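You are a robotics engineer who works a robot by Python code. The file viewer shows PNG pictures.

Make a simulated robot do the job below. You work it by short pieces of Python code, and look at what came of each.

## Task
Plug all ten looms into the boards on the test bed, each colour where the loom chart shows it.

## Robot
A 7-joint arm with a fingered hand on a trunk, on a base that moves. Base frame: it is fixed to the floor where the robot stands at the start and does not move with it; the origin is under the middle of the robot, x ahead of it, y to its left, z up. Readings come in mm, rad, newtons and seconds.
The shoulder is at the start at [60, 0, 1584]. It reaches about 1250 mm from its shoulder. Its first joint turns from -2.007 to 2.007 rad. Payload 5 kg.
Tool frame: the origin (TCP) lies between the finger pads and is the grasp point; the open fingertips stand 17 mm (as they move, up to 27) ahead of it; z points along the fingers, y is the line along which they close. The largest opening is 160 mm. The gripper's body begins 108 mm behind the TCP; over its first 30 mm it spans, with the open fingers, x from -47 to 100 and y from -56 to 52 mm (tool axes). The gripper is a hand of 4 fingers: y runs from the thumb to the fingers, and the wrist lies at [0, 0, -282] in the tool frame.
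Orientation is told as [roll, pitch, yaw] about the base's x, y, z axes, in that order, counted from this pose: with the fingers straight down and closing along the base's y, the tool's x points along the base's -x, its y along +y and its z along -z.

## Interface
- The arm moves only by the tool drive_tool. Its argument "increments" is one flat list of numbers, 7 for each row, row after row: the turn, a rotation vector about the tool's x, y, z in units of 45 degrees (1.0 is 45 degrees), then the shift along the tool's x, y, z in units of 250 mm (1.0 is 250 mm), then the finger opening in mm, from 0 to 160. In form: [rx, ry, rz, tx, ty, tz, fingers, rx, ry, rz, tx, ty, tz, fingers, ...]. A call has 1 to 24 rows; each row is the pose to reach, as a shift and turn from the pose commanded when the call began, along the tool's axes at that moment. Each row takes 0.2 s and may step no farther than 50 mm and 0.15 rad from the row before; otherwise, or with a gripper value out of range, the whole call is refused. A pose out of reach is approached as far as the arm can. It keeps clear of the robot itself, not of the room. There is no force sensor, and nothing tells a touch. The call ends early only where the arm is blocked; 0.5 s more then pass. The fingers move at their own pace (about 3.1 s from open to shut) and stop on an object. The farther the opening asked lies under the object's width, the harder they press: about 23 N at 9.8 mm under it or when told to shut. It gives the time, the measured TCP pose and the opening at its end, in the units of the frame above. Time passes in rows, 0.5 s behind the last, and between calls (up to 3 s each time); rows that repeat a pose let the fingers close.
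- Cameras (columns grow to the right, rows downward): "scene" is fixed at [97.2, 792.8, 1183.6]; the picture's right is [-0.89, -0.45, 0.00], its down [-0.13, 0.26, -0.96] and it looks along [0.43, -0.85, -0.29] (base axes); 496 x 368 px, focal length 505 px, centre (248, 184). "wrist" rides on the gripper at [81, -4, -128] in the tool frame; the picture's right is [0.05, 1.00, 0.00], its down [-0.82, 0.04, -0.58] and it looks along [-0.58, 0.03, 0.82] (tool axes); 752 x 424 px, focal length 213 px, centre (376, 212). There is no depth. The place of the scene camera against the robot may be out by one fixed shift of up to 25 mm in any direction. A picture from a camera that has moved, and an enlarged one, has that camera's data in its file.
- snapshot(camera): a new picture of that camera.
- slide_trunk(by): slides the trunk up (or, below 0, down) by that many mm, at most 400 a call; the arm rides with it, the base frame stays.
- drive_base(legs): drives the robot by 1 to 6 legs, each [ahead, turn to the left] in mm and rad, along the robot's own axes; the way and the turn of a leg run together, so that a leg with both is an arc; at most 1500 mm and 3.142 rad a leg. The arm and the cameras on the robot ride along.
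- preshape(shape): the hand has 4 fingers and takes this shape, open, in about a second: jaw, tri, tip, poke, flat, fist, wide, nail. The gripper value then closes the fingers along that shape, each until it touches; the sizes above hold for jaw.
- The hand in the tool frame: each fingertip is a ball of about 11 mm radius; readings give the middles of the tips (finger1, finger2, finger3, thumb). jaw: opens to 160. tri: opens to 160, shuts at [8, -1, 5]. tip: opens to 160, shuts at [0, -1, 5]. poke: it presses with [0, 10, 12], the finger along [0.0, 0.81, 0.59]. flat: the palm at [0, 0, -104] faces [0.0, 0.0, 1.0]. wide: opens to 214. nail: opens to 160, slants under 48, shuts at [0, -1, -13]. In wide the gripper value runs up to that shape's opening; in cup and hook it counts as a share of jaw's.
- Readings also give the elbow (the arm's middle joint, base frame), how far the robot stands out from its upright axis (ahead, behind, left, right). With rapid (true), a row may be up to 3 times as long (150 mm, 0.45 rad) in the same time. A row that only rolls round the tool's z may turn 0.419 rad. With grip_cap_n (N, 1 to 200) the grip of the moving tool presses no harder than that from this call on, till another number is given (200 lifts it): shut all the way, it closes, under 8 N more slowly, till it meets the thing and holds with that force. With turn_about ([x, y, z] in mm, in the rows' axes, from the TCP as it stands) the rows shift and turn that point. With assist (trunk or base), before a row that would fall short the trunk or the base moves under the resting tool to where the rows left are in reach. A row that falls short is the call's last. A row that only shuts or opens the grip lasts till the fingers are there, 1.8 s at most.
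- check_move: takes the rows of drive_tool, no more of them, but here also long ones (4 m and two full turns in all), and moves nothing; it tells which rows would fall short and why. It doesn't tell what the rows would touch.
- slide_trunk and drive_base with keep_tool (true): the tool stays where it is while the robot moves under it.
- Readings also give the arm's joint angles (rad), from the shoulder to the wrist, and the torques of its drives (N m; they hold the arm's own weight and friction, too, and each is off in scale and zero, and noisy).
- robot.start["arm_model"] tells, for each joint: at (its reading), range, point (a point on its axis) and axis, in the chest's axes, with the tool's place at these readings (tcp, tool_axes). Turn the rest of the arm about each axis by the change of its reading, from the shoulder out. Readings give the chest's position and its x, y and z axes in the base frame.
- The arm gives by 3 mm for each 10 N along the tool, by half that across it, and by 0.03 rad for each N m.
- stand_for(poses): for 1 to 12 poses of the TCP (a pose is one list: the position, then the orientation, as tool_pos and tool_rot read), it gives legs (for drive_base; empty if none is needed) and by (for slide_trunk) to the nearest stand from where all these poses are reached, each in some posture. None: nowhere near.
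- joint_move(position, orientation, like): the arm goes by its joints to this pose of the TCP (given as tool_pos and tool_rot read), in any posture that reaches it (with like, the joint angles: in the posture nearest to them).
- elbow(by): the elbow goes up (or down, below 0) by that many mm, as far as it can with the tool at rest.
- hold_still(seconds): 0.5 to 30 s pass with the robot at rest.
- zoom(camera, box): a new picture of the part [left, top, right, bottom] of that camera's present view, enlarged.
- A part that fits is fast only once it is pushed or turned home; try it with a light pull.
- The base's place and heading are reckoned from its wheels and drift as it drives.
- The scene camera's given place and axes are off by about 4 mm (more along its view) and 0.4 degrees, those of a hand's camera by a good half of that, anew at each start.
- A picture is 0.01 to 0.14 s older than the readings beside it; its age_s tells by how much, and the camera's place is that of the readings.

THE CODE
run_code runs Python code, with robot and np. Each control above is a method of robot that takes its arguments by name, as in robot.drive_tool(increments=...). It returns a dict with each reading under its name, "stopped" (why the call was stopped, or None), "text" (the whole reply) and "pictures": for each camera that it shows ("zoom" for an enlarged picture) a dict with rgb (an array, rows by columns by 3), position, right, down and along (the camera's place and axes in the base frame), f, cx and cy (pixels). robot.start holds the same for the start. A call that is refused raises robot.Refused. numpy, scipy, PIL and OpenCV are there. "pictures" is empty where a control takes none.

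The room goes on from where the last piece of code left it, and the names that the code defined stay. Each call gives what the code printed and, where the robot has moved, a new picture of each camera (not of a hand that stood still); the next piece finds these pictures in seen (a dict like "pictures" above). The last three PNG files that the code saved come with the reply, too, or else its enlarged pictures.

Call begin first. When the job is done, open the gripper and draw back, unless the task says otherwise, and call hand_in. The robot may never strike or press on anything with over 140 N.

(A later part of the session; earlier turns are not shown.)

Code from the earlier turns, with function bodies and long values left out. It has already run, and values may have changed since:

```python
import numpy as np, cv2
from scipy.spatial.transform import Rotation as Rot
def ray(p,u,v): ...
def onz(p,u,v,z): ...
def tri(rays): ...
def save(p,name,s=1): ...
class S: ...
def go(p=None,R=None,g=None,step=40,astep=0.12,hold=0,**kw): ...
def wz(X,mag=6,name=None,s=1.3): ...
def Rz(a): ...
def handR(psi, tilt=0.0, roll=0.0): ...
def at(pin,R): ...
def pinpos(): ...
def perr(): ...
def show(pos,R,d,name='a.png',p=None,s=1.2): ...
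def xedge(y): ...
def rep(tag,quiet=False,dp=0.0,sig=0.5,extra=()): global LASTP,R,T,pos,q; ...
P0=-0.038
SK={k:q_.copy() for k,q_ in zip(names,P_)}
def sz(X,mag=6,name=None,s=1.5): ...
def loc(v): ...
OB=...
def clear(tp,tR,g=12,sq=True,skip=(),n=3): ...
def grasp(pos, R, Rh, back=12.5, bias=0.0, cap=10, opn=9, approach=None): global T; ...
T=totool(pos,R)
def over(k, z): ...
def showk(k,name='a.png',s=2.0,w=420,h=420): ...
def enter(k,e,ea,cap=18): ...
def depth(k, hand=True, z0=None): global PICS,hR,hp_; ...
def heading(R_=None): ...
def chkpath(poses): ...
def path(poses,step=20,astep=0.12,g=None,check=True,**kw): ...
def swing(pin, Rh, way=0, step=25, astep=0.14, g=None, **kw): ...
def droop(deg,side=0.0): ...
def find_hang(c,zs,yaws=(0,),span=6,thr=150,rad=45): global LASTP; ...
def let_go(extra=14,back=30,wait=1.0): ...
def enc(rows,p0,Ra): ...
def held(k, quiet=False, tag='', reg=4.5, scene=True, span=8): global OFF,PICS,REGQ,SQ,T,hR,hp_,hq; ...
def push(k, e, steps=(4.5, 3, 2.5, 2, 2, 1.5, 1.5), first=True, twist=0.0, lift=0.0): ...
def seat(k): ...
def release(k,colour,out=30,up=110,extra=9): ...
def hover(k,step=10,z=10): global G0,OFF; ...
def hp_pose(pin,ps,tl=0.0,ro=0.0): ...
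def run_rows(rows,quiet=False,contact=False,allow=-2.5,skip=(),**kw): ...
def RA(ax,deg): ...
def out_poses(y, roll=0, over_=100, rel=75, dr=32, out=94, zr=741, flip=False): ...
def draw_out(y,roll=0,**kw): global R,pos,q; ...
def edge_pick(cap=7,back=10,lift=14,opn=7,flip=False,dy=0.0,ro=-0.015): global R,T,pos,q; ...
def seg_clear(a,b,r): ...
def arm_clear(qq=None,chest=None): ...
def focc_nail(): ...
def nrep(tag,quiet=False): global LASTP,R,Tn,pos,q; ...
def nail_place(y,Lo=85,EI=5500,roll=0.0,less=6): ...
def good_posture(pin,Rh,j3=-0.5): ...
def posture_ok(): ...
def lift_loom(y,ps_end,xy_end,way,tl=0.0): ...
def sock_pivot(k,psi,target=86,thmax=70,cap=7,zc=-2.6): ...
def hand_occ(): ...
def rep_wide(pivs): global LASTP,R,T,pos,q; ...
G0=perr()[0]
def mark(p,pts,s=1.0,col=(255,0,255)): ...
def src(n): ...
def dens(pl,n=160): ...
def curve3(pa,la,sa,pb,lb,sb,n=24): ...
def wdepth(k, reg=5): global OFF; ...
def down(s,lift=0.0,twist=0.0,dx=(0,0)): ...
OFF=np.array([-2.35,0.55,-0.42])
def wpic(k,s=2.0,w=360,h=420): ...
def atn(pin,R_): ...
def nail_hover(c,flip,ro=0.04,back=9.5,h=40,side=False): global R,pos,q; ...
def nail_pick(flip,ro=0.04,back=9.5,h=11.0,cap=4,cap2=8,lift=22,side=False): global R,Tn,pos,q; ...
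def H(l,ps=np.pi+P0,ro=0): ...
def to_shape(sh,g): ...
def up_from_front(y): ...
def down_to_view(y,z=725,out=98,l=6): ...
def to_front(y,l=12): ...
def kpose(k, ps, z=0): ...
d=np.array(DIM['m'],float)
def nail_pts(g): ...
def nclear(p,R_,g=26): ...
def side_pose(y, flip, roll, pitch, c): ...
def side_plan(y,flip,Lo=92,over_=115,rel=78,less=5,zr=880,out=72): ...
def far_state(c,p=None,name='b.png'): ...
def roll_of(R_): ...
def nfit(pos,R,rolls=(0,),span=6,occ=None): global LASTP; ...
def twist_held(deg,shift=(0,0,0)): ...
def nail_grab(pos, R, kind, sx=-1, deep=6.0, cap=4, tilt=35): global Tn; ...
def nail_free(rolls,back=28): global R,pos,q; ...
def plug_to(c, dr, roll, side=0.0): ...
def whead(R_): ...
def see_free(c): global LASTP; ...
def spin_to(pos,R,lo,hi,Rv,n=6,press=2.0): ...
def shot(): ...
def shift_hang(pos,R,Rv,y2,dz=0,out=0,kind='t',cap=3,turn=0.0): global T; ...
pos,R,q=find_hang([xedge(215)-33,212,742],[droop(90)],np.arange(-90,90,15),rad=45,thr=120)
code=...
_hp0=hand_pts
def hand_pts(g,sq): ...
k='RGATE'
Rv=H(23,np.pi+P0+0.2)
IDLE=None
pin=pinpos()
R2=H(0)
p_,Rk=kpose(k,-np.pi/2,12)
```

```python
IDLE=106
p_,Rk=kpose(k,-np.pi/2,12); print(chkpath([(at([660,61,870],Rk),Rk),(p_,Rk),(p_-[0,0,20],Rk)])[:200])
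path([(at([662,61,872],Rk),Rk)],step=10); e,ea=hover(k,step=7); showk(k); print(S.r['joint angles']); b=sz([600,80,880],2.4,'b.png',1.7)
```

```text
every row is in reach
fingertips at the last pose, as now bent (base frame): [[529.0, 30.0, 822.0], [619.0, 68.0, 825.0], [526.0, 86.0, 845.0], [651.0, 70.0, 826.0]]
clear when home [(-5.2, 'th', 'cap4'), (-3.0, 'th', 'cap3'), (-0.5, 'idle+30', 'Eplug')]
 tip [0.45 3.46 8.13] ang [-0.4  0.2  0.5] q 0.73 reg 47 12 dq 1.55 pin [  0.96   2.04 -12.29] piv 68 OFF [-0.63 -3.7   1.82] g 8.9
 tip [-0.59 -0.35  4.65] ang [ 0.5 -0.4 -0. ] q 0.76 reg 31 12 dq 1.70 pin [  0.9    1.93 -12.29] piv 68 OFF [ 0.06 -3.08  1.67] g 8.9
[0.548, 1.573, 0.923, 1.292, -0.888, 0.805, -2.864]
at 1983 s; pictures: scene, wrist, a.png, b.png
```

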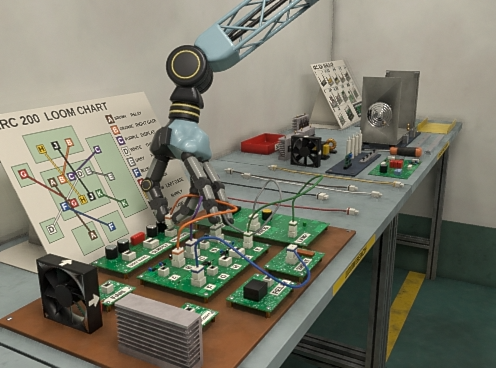

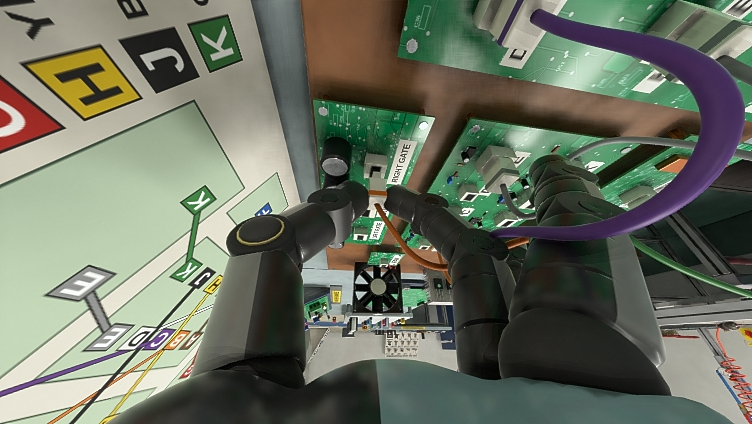

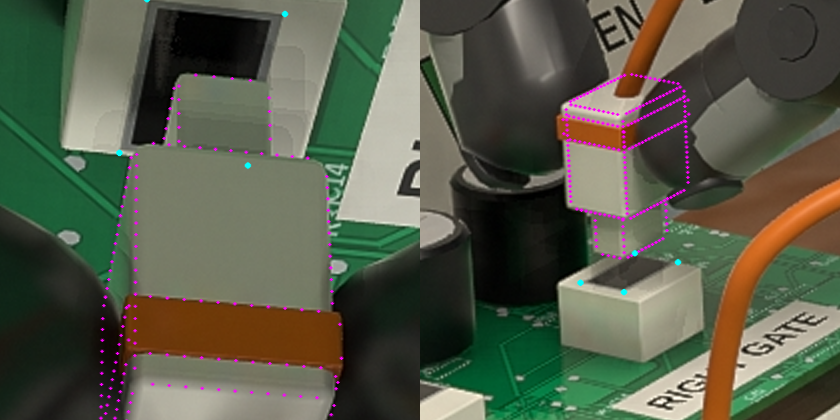

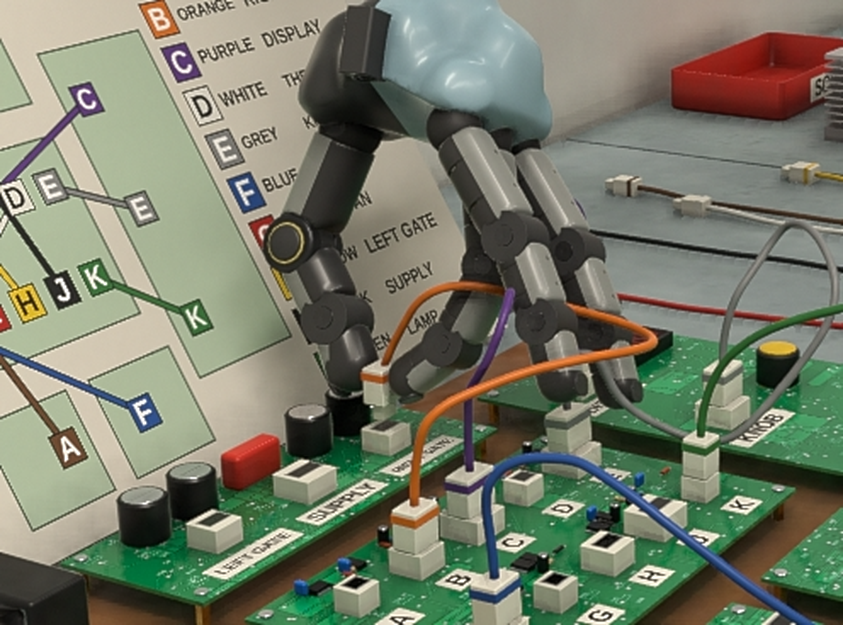

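```python
e,ea=enter(k,e,ea,cap=4)
down(3.5,dx=-0.7*e[:2]); print(depth(k),perr()[0]-G0,S.g); wdepth(k)
down(2.0); print(depth(k),perr()[0]-G0,S.g); wdepth(k); showk(k,'a.png'); b=sz(SK[k]+[5,0,10],6,'b.png',1.7)
```

```text
tip [0.26 0.44 0.75] ang [-0.1  0.1  0.1] q 0.74 reg 20 12 dq 1.88 pin [  0.9    2.01 -12.26] piv 68 OFF [-0.25 -3.62  2.45] g 8.9
(np.float64(-0.75), np.float64(1.73)) [0.72 0.41 0.77] 8.9
  wrist: tip -1.0 raw [-0.07  1.73 -2.56] ang [-0.1  0.9  0. ] q 0.75 reg 13 12 pin [  0.76   1.8  -12.06] give [0.72 0.41 0.77] g 8.9
(np.float64(-1.5), np.float64(1.63)) [0.63 0.41 1.77] 9.5
  wrist: tip -1.7 raw [-0.19  2.93 -4.26] ang [-0.7  0.1 -0.2] q 0.70 reg 11 12 pin [  0.33   1.92 -11.79] give [0.63 0.41 1.77] g 9.5
at 1986 s; pictures: scene, wrist, a.png, b.png
```

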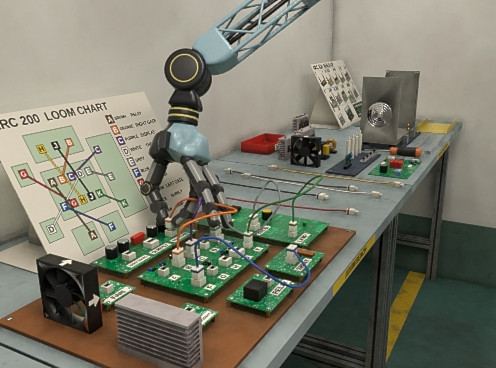

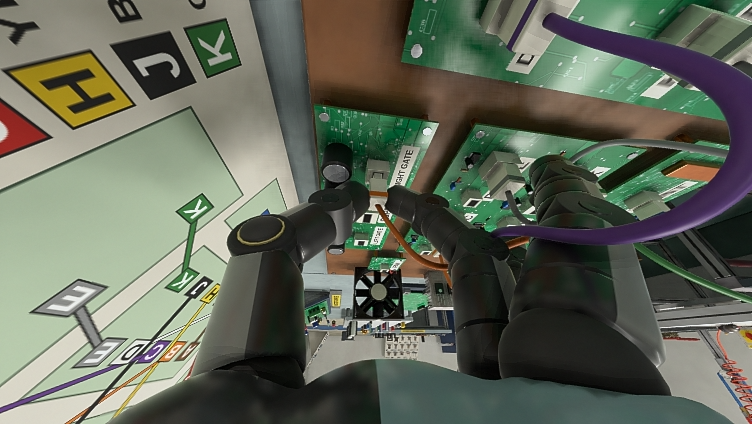

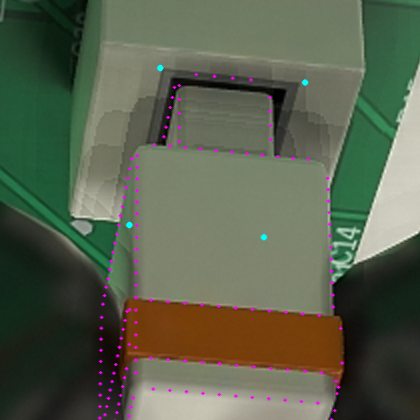

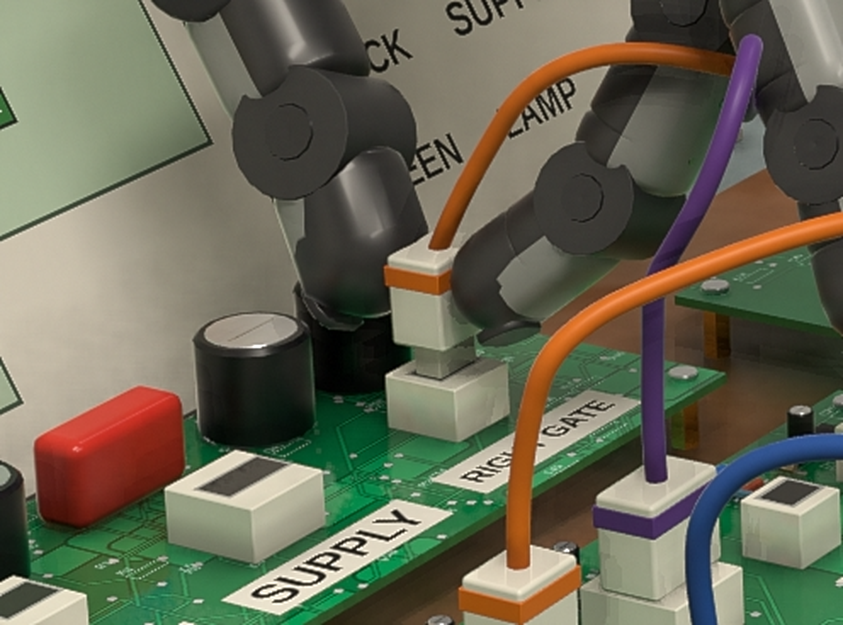

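```python
IDLE=None
def down(s,lift=0.0,twist=0.0,dx=(0,0),**kw):
    Q=Rz(twist)@Rot.from_rotvec(-lift*S.cR[:,0]*[1,1,0]/np.linalg.norm(S.cR[:2,0])).as_matrix(); pp=pinpos()
    go(pp+Q@(S.cp-pp)+loc([dx[0],dx[1],-s]),Q@S.cR,step=1.2,astep=0.025,quiet=True,contact=True,**kw)
SKP=('cap3','cap4',k,'Eplug')
down(-0.5,twist=0.09,skip=SKP); go(hold=3,grip_cap_n=12,quiet=True,skip=SKP); print(S.r['fingertips'],S.r['joint angles'])
for s in (2.0,2.0,1.5):
    down(s,skip=SKP); print(depth(k)); z=wdepth(k)
showk(k,'a.png'); b=sz(SK[k]+[5,0,10],6,'b.png',1.7)
```

```text
[[29.7, 96.2, 4.0], [0.5, 13.4, 6.3], [-29.6, 95.9, 2.0], [-0.2, -17.1, 3.6]] [0.529, 1.595, 0.934, 1.243, -0.89, 0.859, -2.958]
(np.float64(-2.25), np.float64(1.62))
  wrist: tip -2.0 raw [-0.65  4.16 -5.71] ang [0.5 0.1 3.3] q 0.69 reg 10 12 pin [  0.66   1.45 -11.71] give [ 0.35 -0.92  3.67] g 8.8
(np.float64(-1.75), np.float64(1.67))
  wrist: tip -2.2 raw [-1.05  6.03 -7.57] ang [0.3 0.6 3. ] q 0.69 reg 10 11 pin [  0.51   1.15 -11.57] give [1.66 0.16 4.87] g 9.0
(np.float64(-1.75), np.float64(1.62))
  wrist: tip -4.0 raw [-5.53  5.01 -9.23] ang [-1.7  1.3  3.5] q 0.86 reg 11 4 pin [  0.24   1.07 -11.78] give [1.66 0.16 6.17] g 9.1
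at 1989 s; pictures: scene, wrist, a.png, b.png
```

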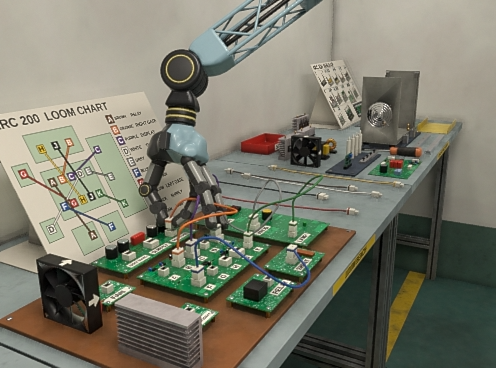

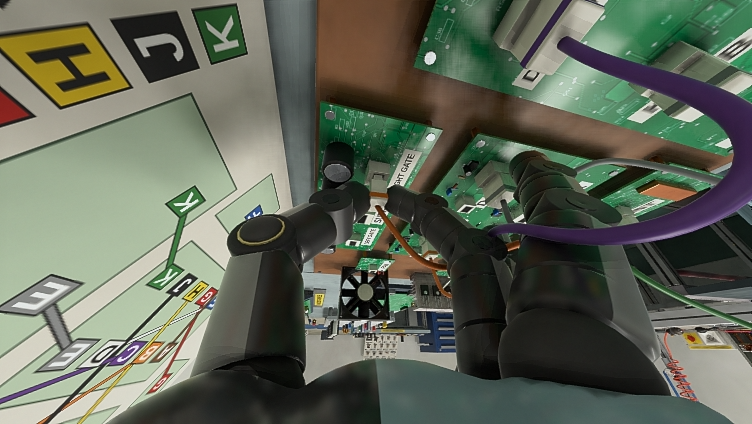

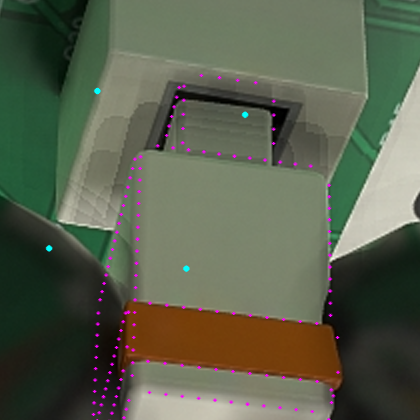

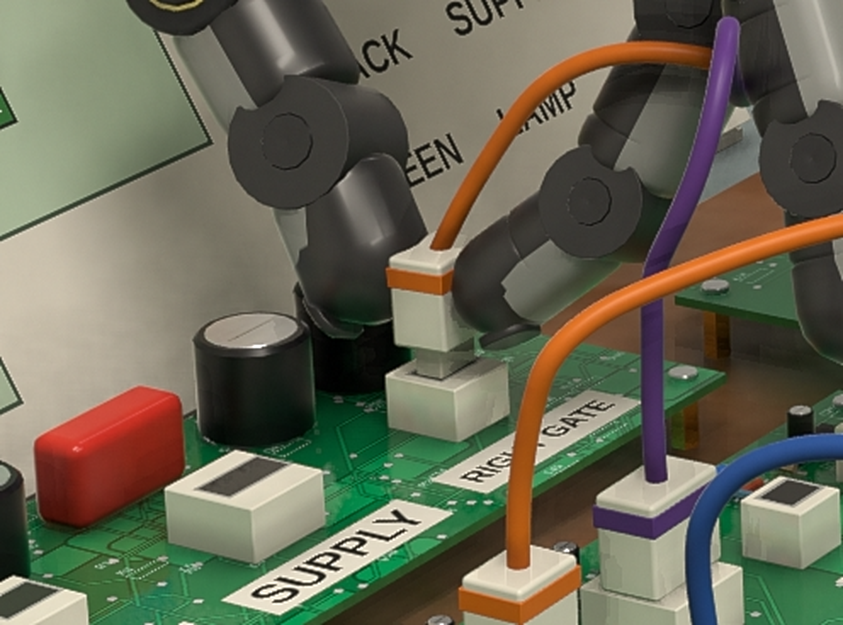

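```python
down(-5.5,twist=-0.04,skip=SKP); print(depth(k)); wdepth(k)
go(hold=3,grip_cap_n=1,quiet=True,skip=SKP); print(S.r['fingertips'],S.g)
down(-2.5,skip=SKP); print(depth(k)); wdepth(k)
showk(k,'a.png'); b=sz(SK[k]+[5,0,10],6,'b.png',1.7)
```

```text
(np.float64(-1.75), np.float64(1.54))
  wrist: tip -2.0 raw [-0.19  2.03 -3.73] ang [0.6 0.3 1.6] q 0.77 reg 12 11 pin [  0.56   1.43 -11.72] give [ 1.53 -0.02  1.37] g 8.9
[[30.6, 113.7, -7.5], [-0.3, 14.1, 5.3], [-28.9, 114.0, -6.9], [0.1, -18.5, 3.9]] 8.9
(np.float64(-1.5), np.float64(1.65))
  wrist: tip -1.5 raw [ 0.03 -0.02 -1.43] ang [1.8 0.  2.8] q 0.66 reg 11 9 pin [  0.73   2.22 -11.88] give [ 0.62 -0.91 -0.13] g 9.3
at 1993 s; pictures: scene, wrist, a.png, b.png
```

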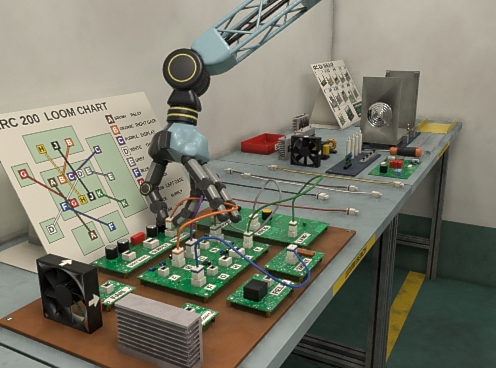

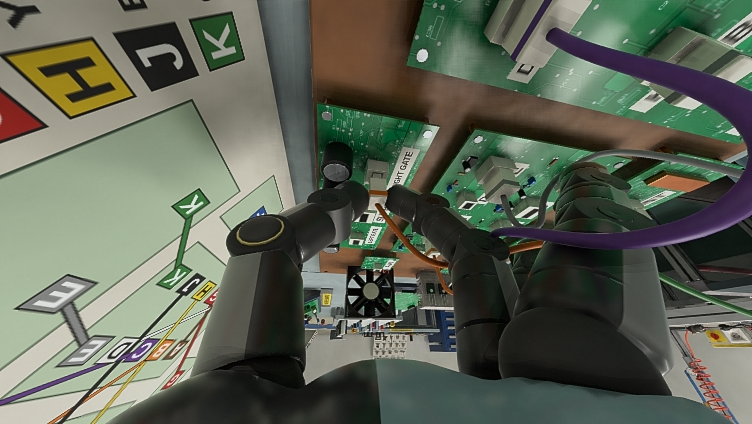

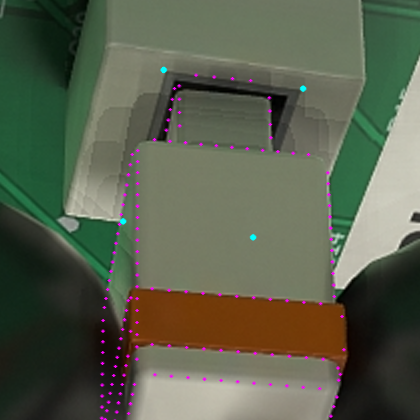

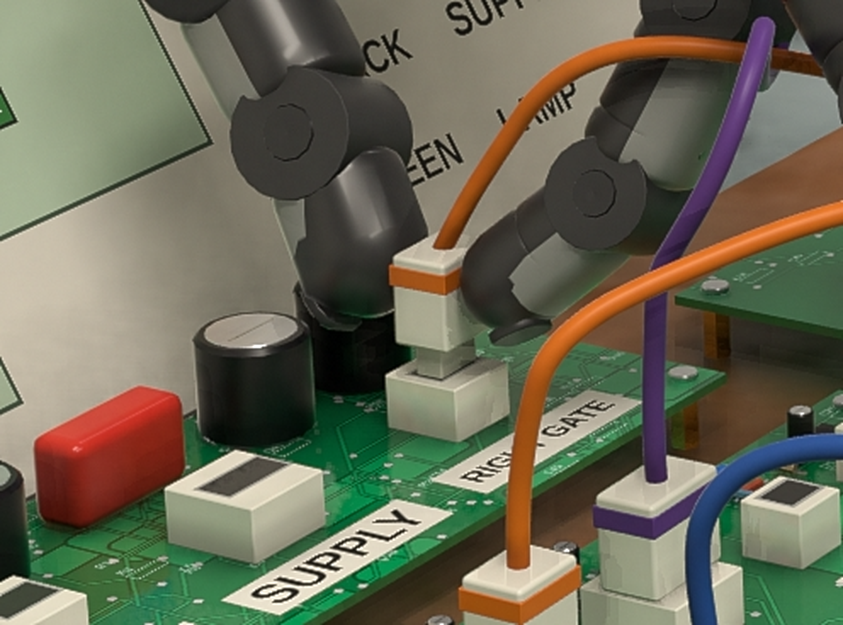

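```python
down(-1.5,skip=SKP); print(depth(k)); wdepth(k); print(S.r['fingertips'])
showk(k,'a.png'); b=sz(SK[k]+[5,0,10],6,'b.png',1.7)
# where are the capacitors really?
p=wz([668,55,815],4,'c.png',1.2)
```

```text
(np.float64(0.75), np.float64(1.73))
  wrist: tip 0.6 raw [ 0.03  0.98 -0.31] ang [0.4 0.  2.9] q 0.78 reg 17 12 pin [  0.6    1.71 -12.31] give [-0.19 -0.3   0.56] g 9.3
[[30.2, 120.5, -10.4], [-0.6, 15.1, 5.7], [-30.2, 119.1, -10.4], [0.1, -18.5, 3.9]]
at 1993 s; pictures: scene, wrist, a.png, b.png, c.png
```

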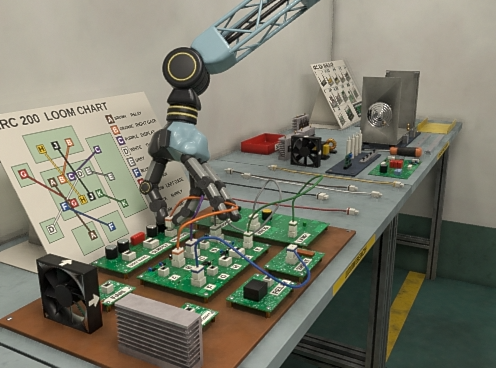

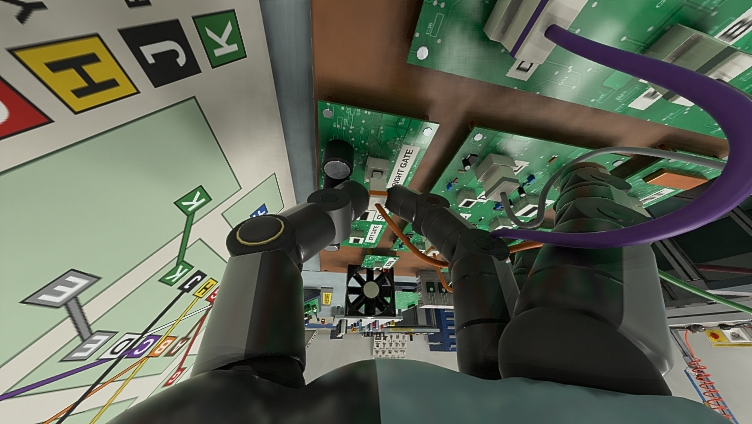

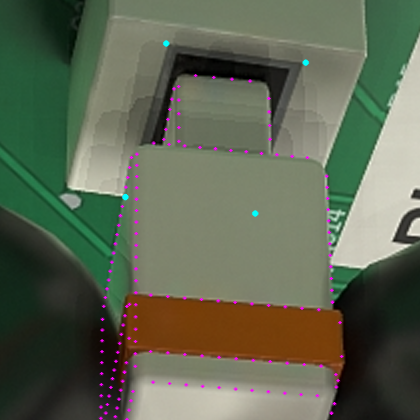

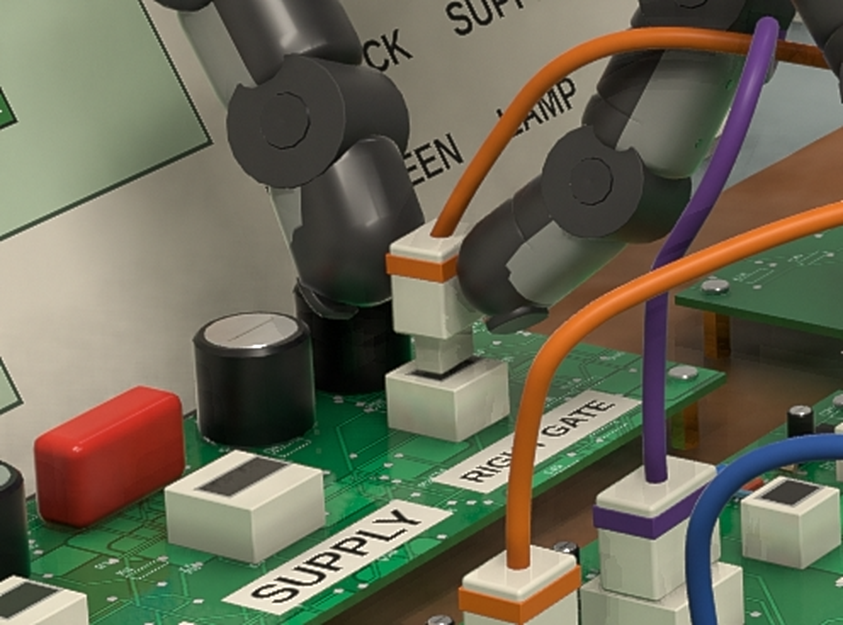

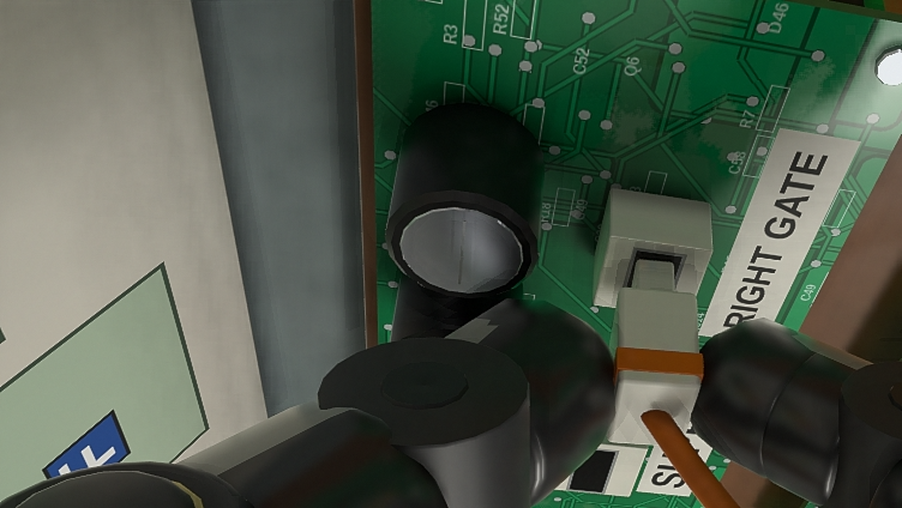

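```python
go(hold=2,grip_cap_n=5,quiet=True,skip=SKP); go(S.cp+[0,0,22],step=5,quiet=True,skip=SKP); rep('up')
go(S.cp+[0,22,12],step=6,quiet=True)
pw=wz([668,62,815],3.5,'a.png',1.4); pw['position']=pw['position']-OFF; ps_=sz([668,65,815],6,'b.png',1.7)
```

```text
up g 9.2 pin [  1.07   1.82 -11.97] piv 68.4 wdir [-0.93 -0.08  0.36] q 0.81 idle [101.    2.5] [99.9 -0.2]
at 1997 s; pictures: scene, wrist, a.png, b.png
```

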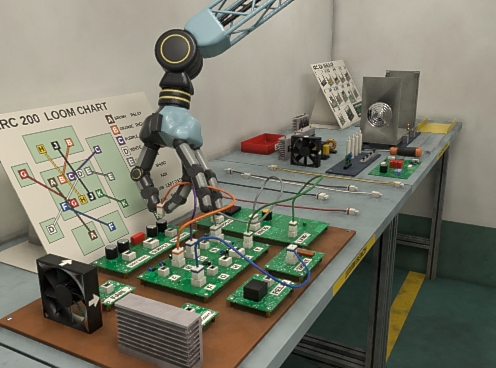

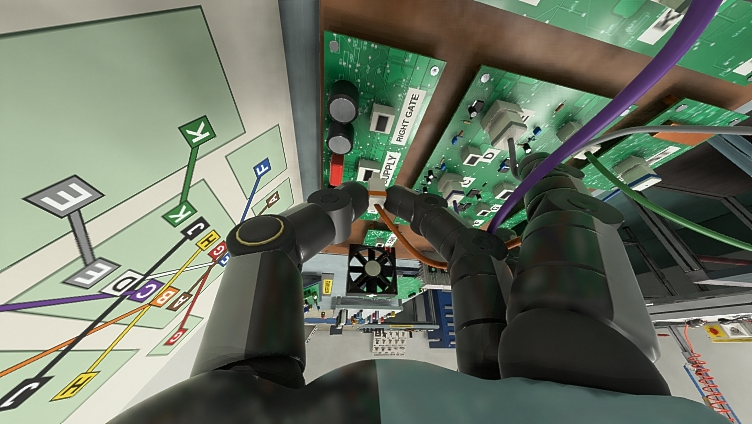

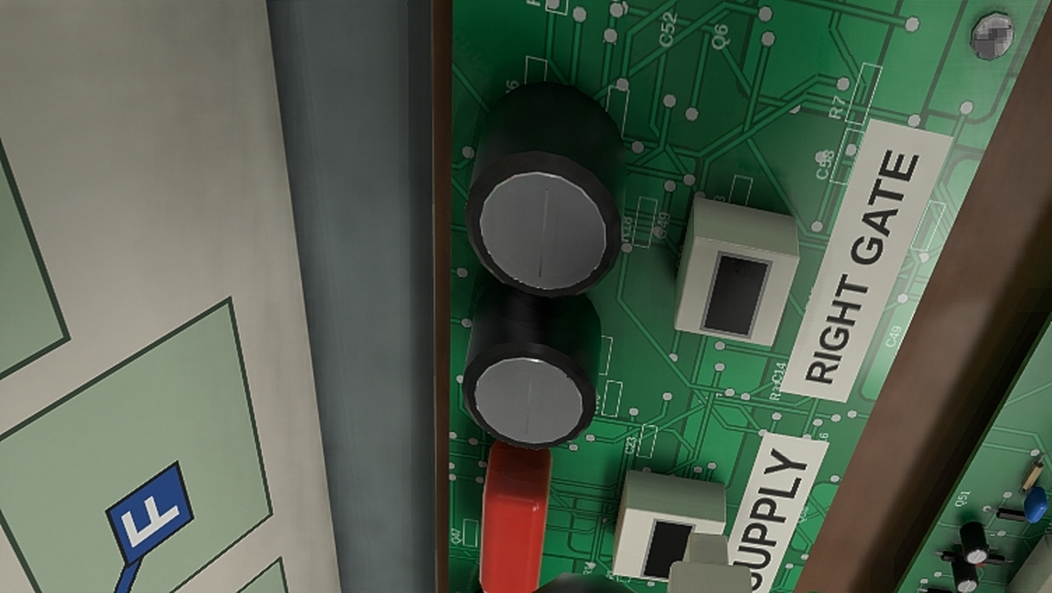

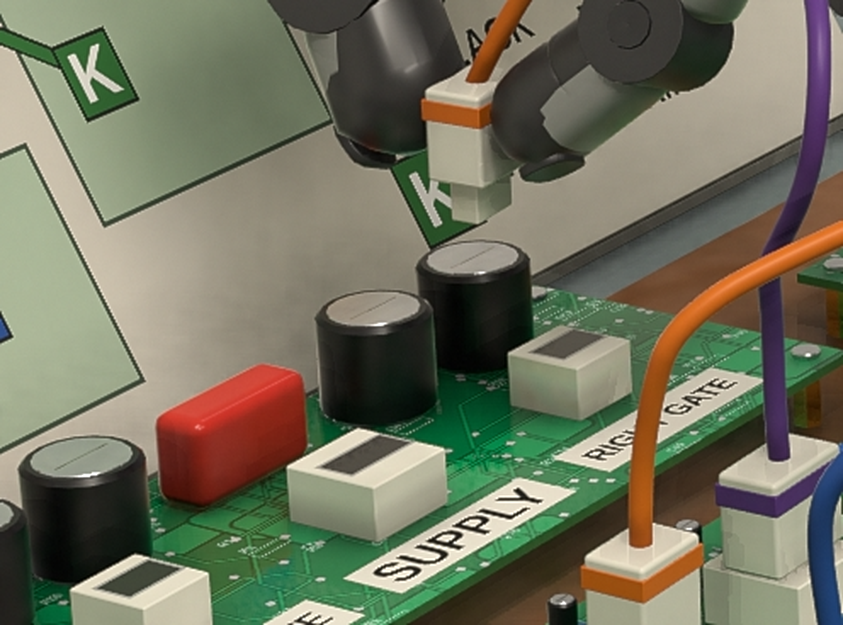

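```python
X0,e0=tri([ray(pw,735/1.4,295/1.4),ray(ps_,569/1.7,344/1.7)]); print('mouth',X0-SK[k],e0)
for n_,uw,us in (('cap4',(543,231),(473,257)),('cap3',(529,400),(373,307))):
    X,e=tri([ray(pw,uw[0]/1.4,uw[1]/1.4),ray(ps_,us[0]/1.7,us[1]/1.7)]); print(n_,X,'rel',Rz(-P0)@(X-X0),e)
X,e=tri([ray(pw,543/1.4,231/1.4),ray(ps_,473/1.7,257/1.7)])
print('radius',np.linalg.norm(onz(pw,469/1.4,222/1.4,X[2]-1.5)-onz(pw,622/1.4,226/1.4,X[2]-1.5))/2)
print(SK[k]); save(pw,'a.png',0.4)
```

```text
mouth [-0.46 -0.14  0.09] [0.4324488892788174, 0.4324488892790866]
cap4 [666.18  49.36 821.17] rel [ 29.78 -10.23   8.79] [0.7256517257018472, 0.7256517257016608]
cap3 [667.64  78.97 821.01] rel [30.11 19.42  8.63] [0.8640169140708291, 0.8640169140705609]
radius 10.482769197163183
[637.27  60.85 812.3 ]
at 1997 s; pictures: a.png
```

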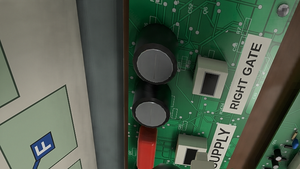

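```python
for n_,c_ in (('cap4',(666.6,49.5)),('cap3',(668.1,79.1))): OB[n_]=(c_,(9,9),800,821)
path([(at([662,70,950],Rk),Rk)],step=10,skip=SKP)
swing([560,110,1010],H(10,np.radians(255)),way=-1,step=14,astep=0.1)
swing([410,170,990],H(0),way=-1,step=14,astep=0.1); rep('back'); print(S.r['joint angles'])
b=sz([520,120,900],2,'b.png',1.6)
```

```text
back g 9.2 pin [  1.14   2.09 -11.68] piv 68.9 wdir [-0.93 -0.07  0.36] q 0.72 idle [101.    2.4] [99.9 -0.2]
[-0.119, 0.819, 0.269, 2.07, -0.634, 0.333, -0.653]
at 2006 s; pictures: scene, wrist, b.png
```

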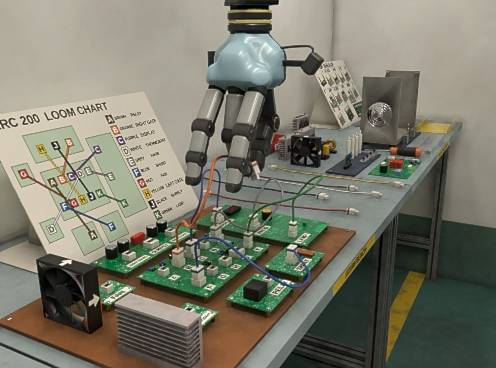

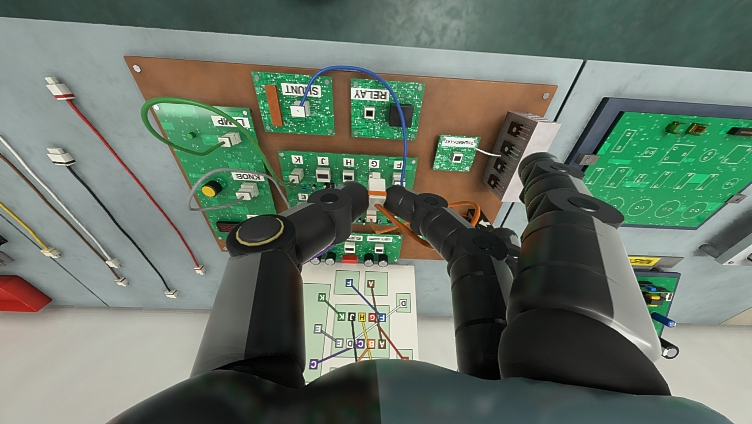

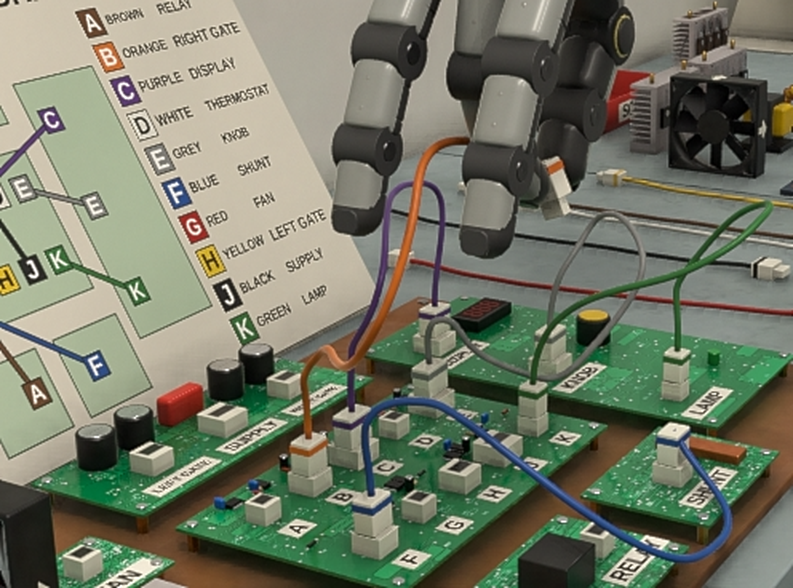

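```python
yy=160; Rv=H(24,np.pi+P0+0.2)
path([(at([300,yy+5,870],H(6)),H(6)),(at([268,yy,800],H(18,np.pi+P0+0.1)),H(18,np.pi+P0+0.1)),(at([xedge(yy)-36,yy,750],Rv),Rv)],step=10,astep=0.07); print(S.r['joint angles'])
go(g=28,hold=6,quiet=True); go(S.cp+[-24,-5,0],step=4,quiet=True,hold=10)
pos,R,q=find_hang([xedge(yy)-33,yy,742],[droop(90)],np.arange(-90,90,15),rad=45,thr=120); show(pos,R,d); print(whead(R)); b=sz([400,170,800],1.7,'b.png',1.6)
```

```text
[-1.044, 1.501, -0.386, 2.264, -0.091, -0.908, -0.632]
hang [300.93 178.44 731.17] nose [ 0.    0.02 -1.  ] droop 90 width [0.21 0.98 0.02] q 0.89 from edge 10
77.83173745351884
at 2019 s; pictures: scene, wrist, a.png, b.png
```

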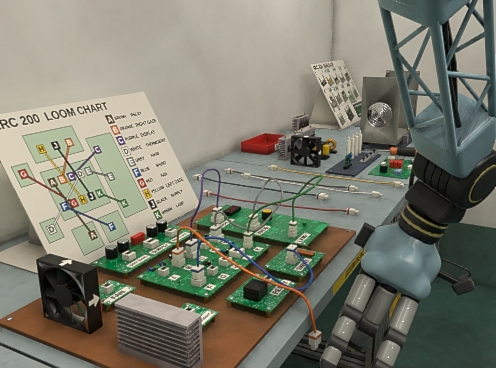

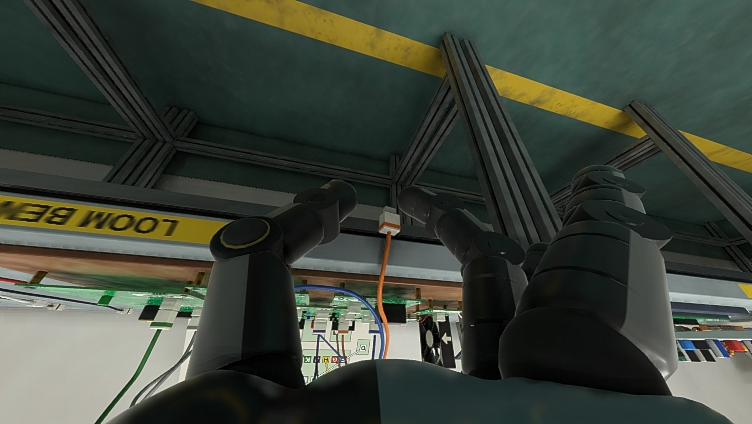

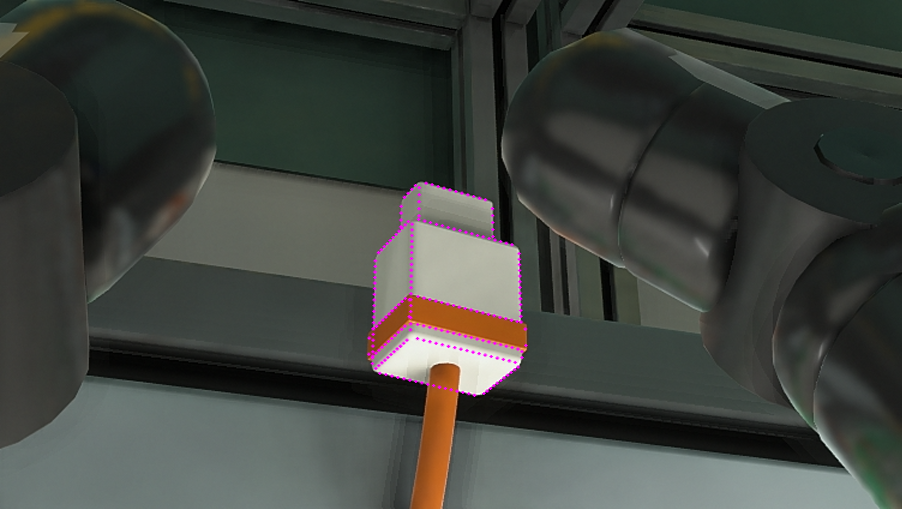

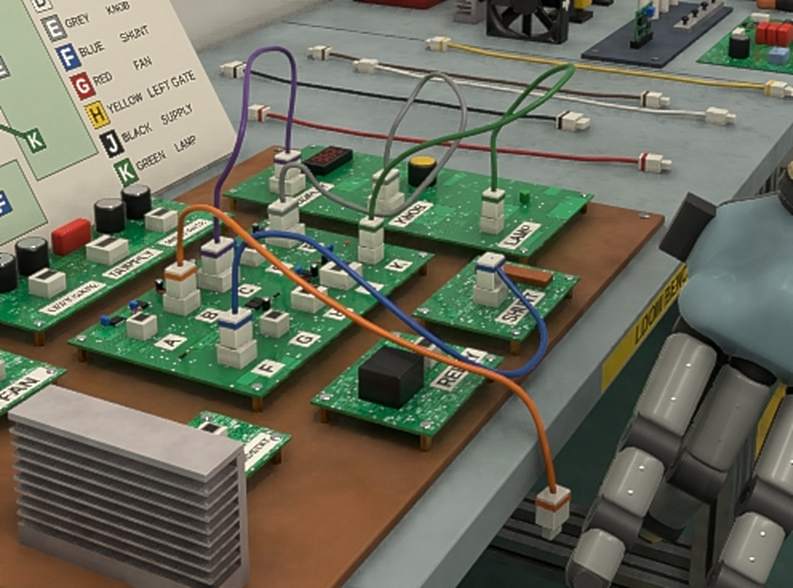

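```python
Rv=H(20,np.pi+P0+0.1); go(at([262,185,815],Rv),Rv,step=10,quiet=True,hold=3)
pa=sz([420,190,810],2.6,'a.png',2.0); pb=wz([360,190,810],2.2,'b.png',1.5)
```

```text
at 2021 s; pictures: scene, wrist, a.png, b.png
```

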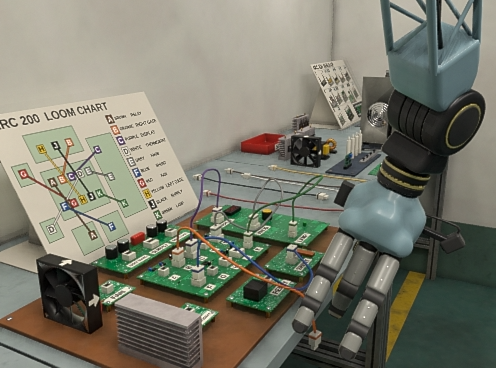

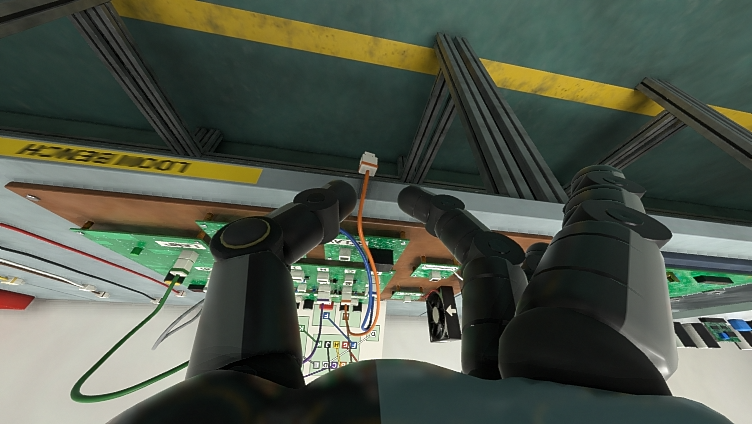

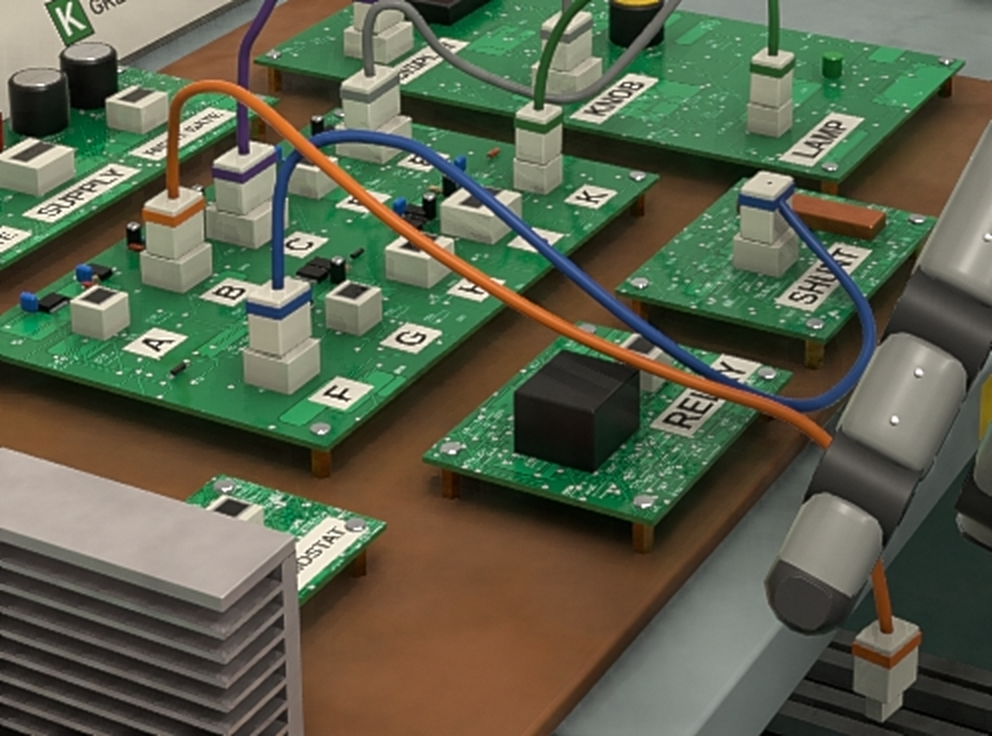

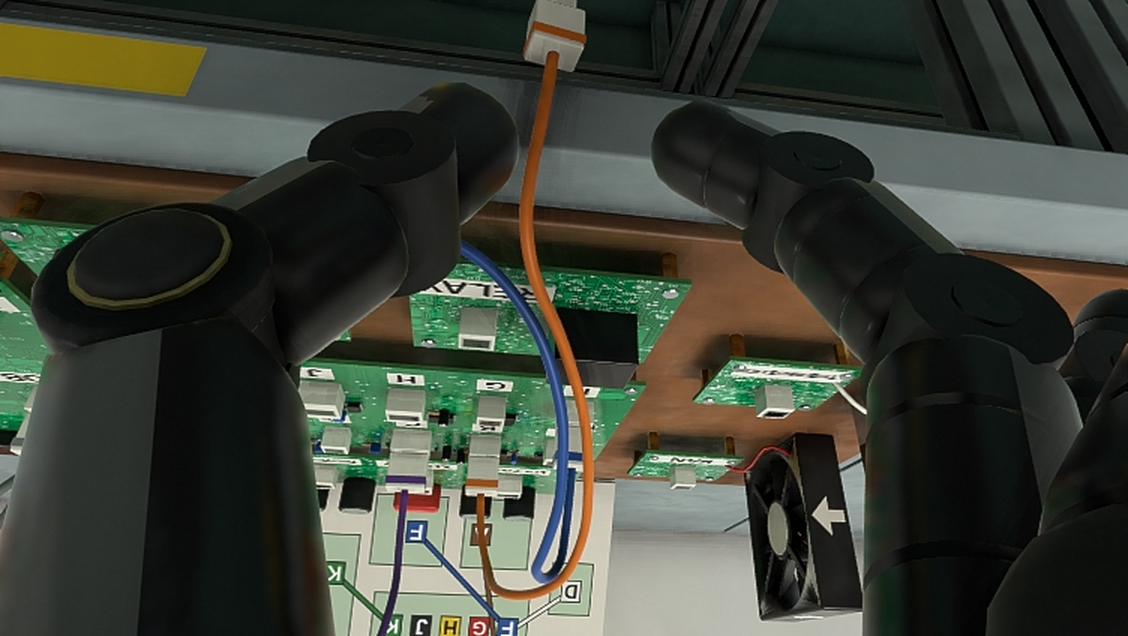

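```python
la=[(180,262),(180,225),(195,208),(225,225),(270,265),(330,310),(400,347),(460,368),(505,383),(527,402),(541,440),(552,488)]
lb=[(482,492),(484,545),(497,590),(535,594),(572,572),(587,500),(585,420),(565,350),(540,290),(527,235),(531,175),(543,110),(553,55)]
CO=curve3(b,la,1.6,pb,lb,1.5,30); print(CO.round(0)); save(pb,'a.png',0.4)
```

```text
length 347 gap mean 0.5 max 4.2
[[550. 164. 831.]
 [551. 167. 842.]
 [548. 168. 854.]
 [542. 170. 864.]
 [534. 173. 872.]
 [524. 178. 876.]
 [514. 184. 878.]
 [504. 191. 879.]
 [494. 197. 878.]
 [483. 202. 876.]
 [472. 206. 872.]
 [462. 208. 867.]
 [451. 209. 861.]
 [441. 208. 855.]
 [431. 207. 849.]
 [420. 206. 843.]
 [410. 204. 838.]
 [399. 202. 833.]
 [388. 199. 829.]
 [378. 196. 824.]
 [367. 192. 820.]
 [357. 188. 816.]
 [346. 183. 813.]
 [336. 179. 809.]
 [326. 176. 803.]
 [318. 174. 795.]
 [313. 175. 784.]
 [310. 176. 772.]
 [306. 178. 761.]
 [302. 179. 750.]]
at 2021 s; pictures: a.png
```

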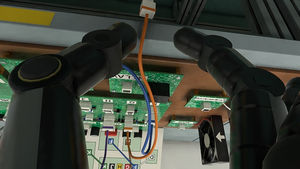

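```python
Rv=H(25,np.pi+P0+0.1); c=np.array([321.5,175,799.])
print(clear(at(c,Rv),Rv,16,False),clear(at(c,Rv),Rv,2,True))
go(at(c+[-16,0,20],Rv),Rv,g=16,step=8,quiet=True); go(at(c,Rv),Rv,step=4,quiet=True,hold=1); pa=wz(c,5,'a.png',1.0)
go(g=0,hold=5,grip_cap_n=3,quiet=True); print(S.g,S.r['fingertips'])
path([(at([318,165,850],Rv),Rv)],step=8); pb=wz(pinpos(),3,'b.png',1.0)
```

```text
[(3.2, 'thnail', 'bed'), (4.5, 'thnail', 'bench'), (11.8, 'th', 'relayb')] [(3.8, 'thnail', 'bed'), (4.5, 'thnail', 'bench'), (12.5, 'th', 'relayb')]
0.0 [[29.6, 110.9, -4.8], [-0.2, 10.1, 7.9], [-30.0, 111.7, -5.5], [0.0, -12.6, 5.0]]
at 2029 s; pictures: scene, wrist, a.png, b.png
```

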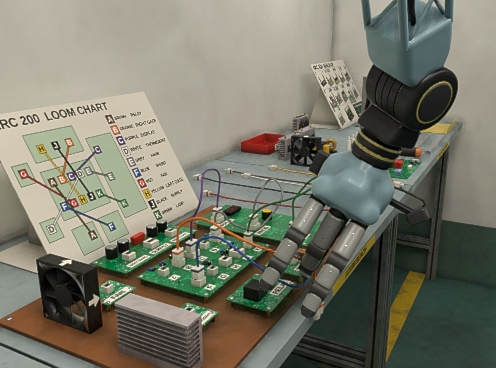

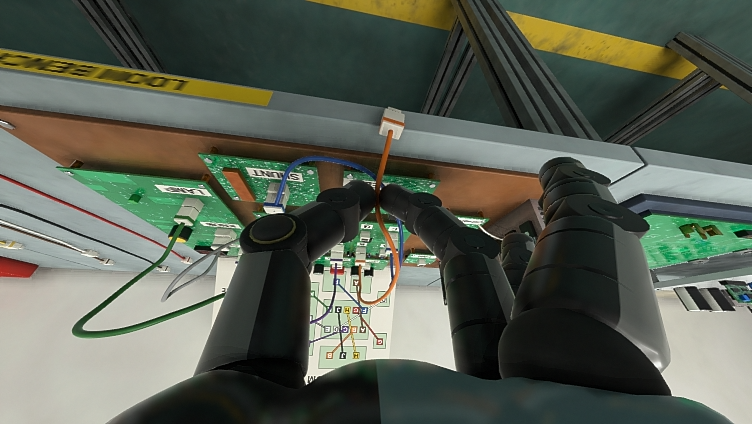

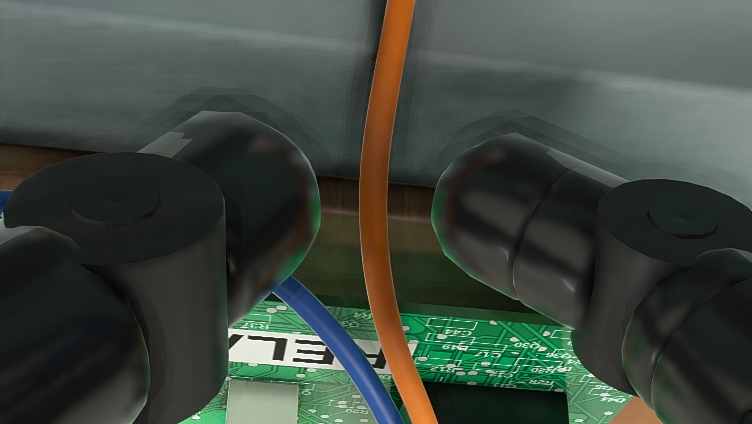

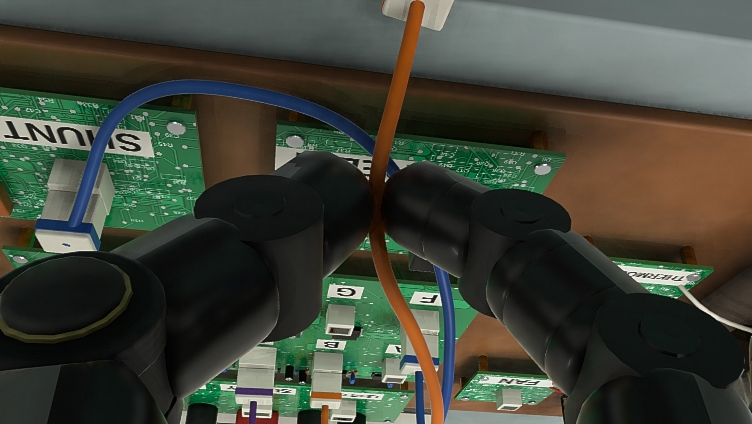

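```python
path([(at([295,155,845],Rv),Rv),(at([281,158,797],Rv),Rv)],step=6); go(hold=4,quiet=True)
pa=sz([420,170,820],2.4,'a.png',1.7); pb=wz(pinpos()+[20,0,-10],2,'b.png',1.1)
```

```text
at 2033 s; pictures: scene, wrist, a.png, b.png
```

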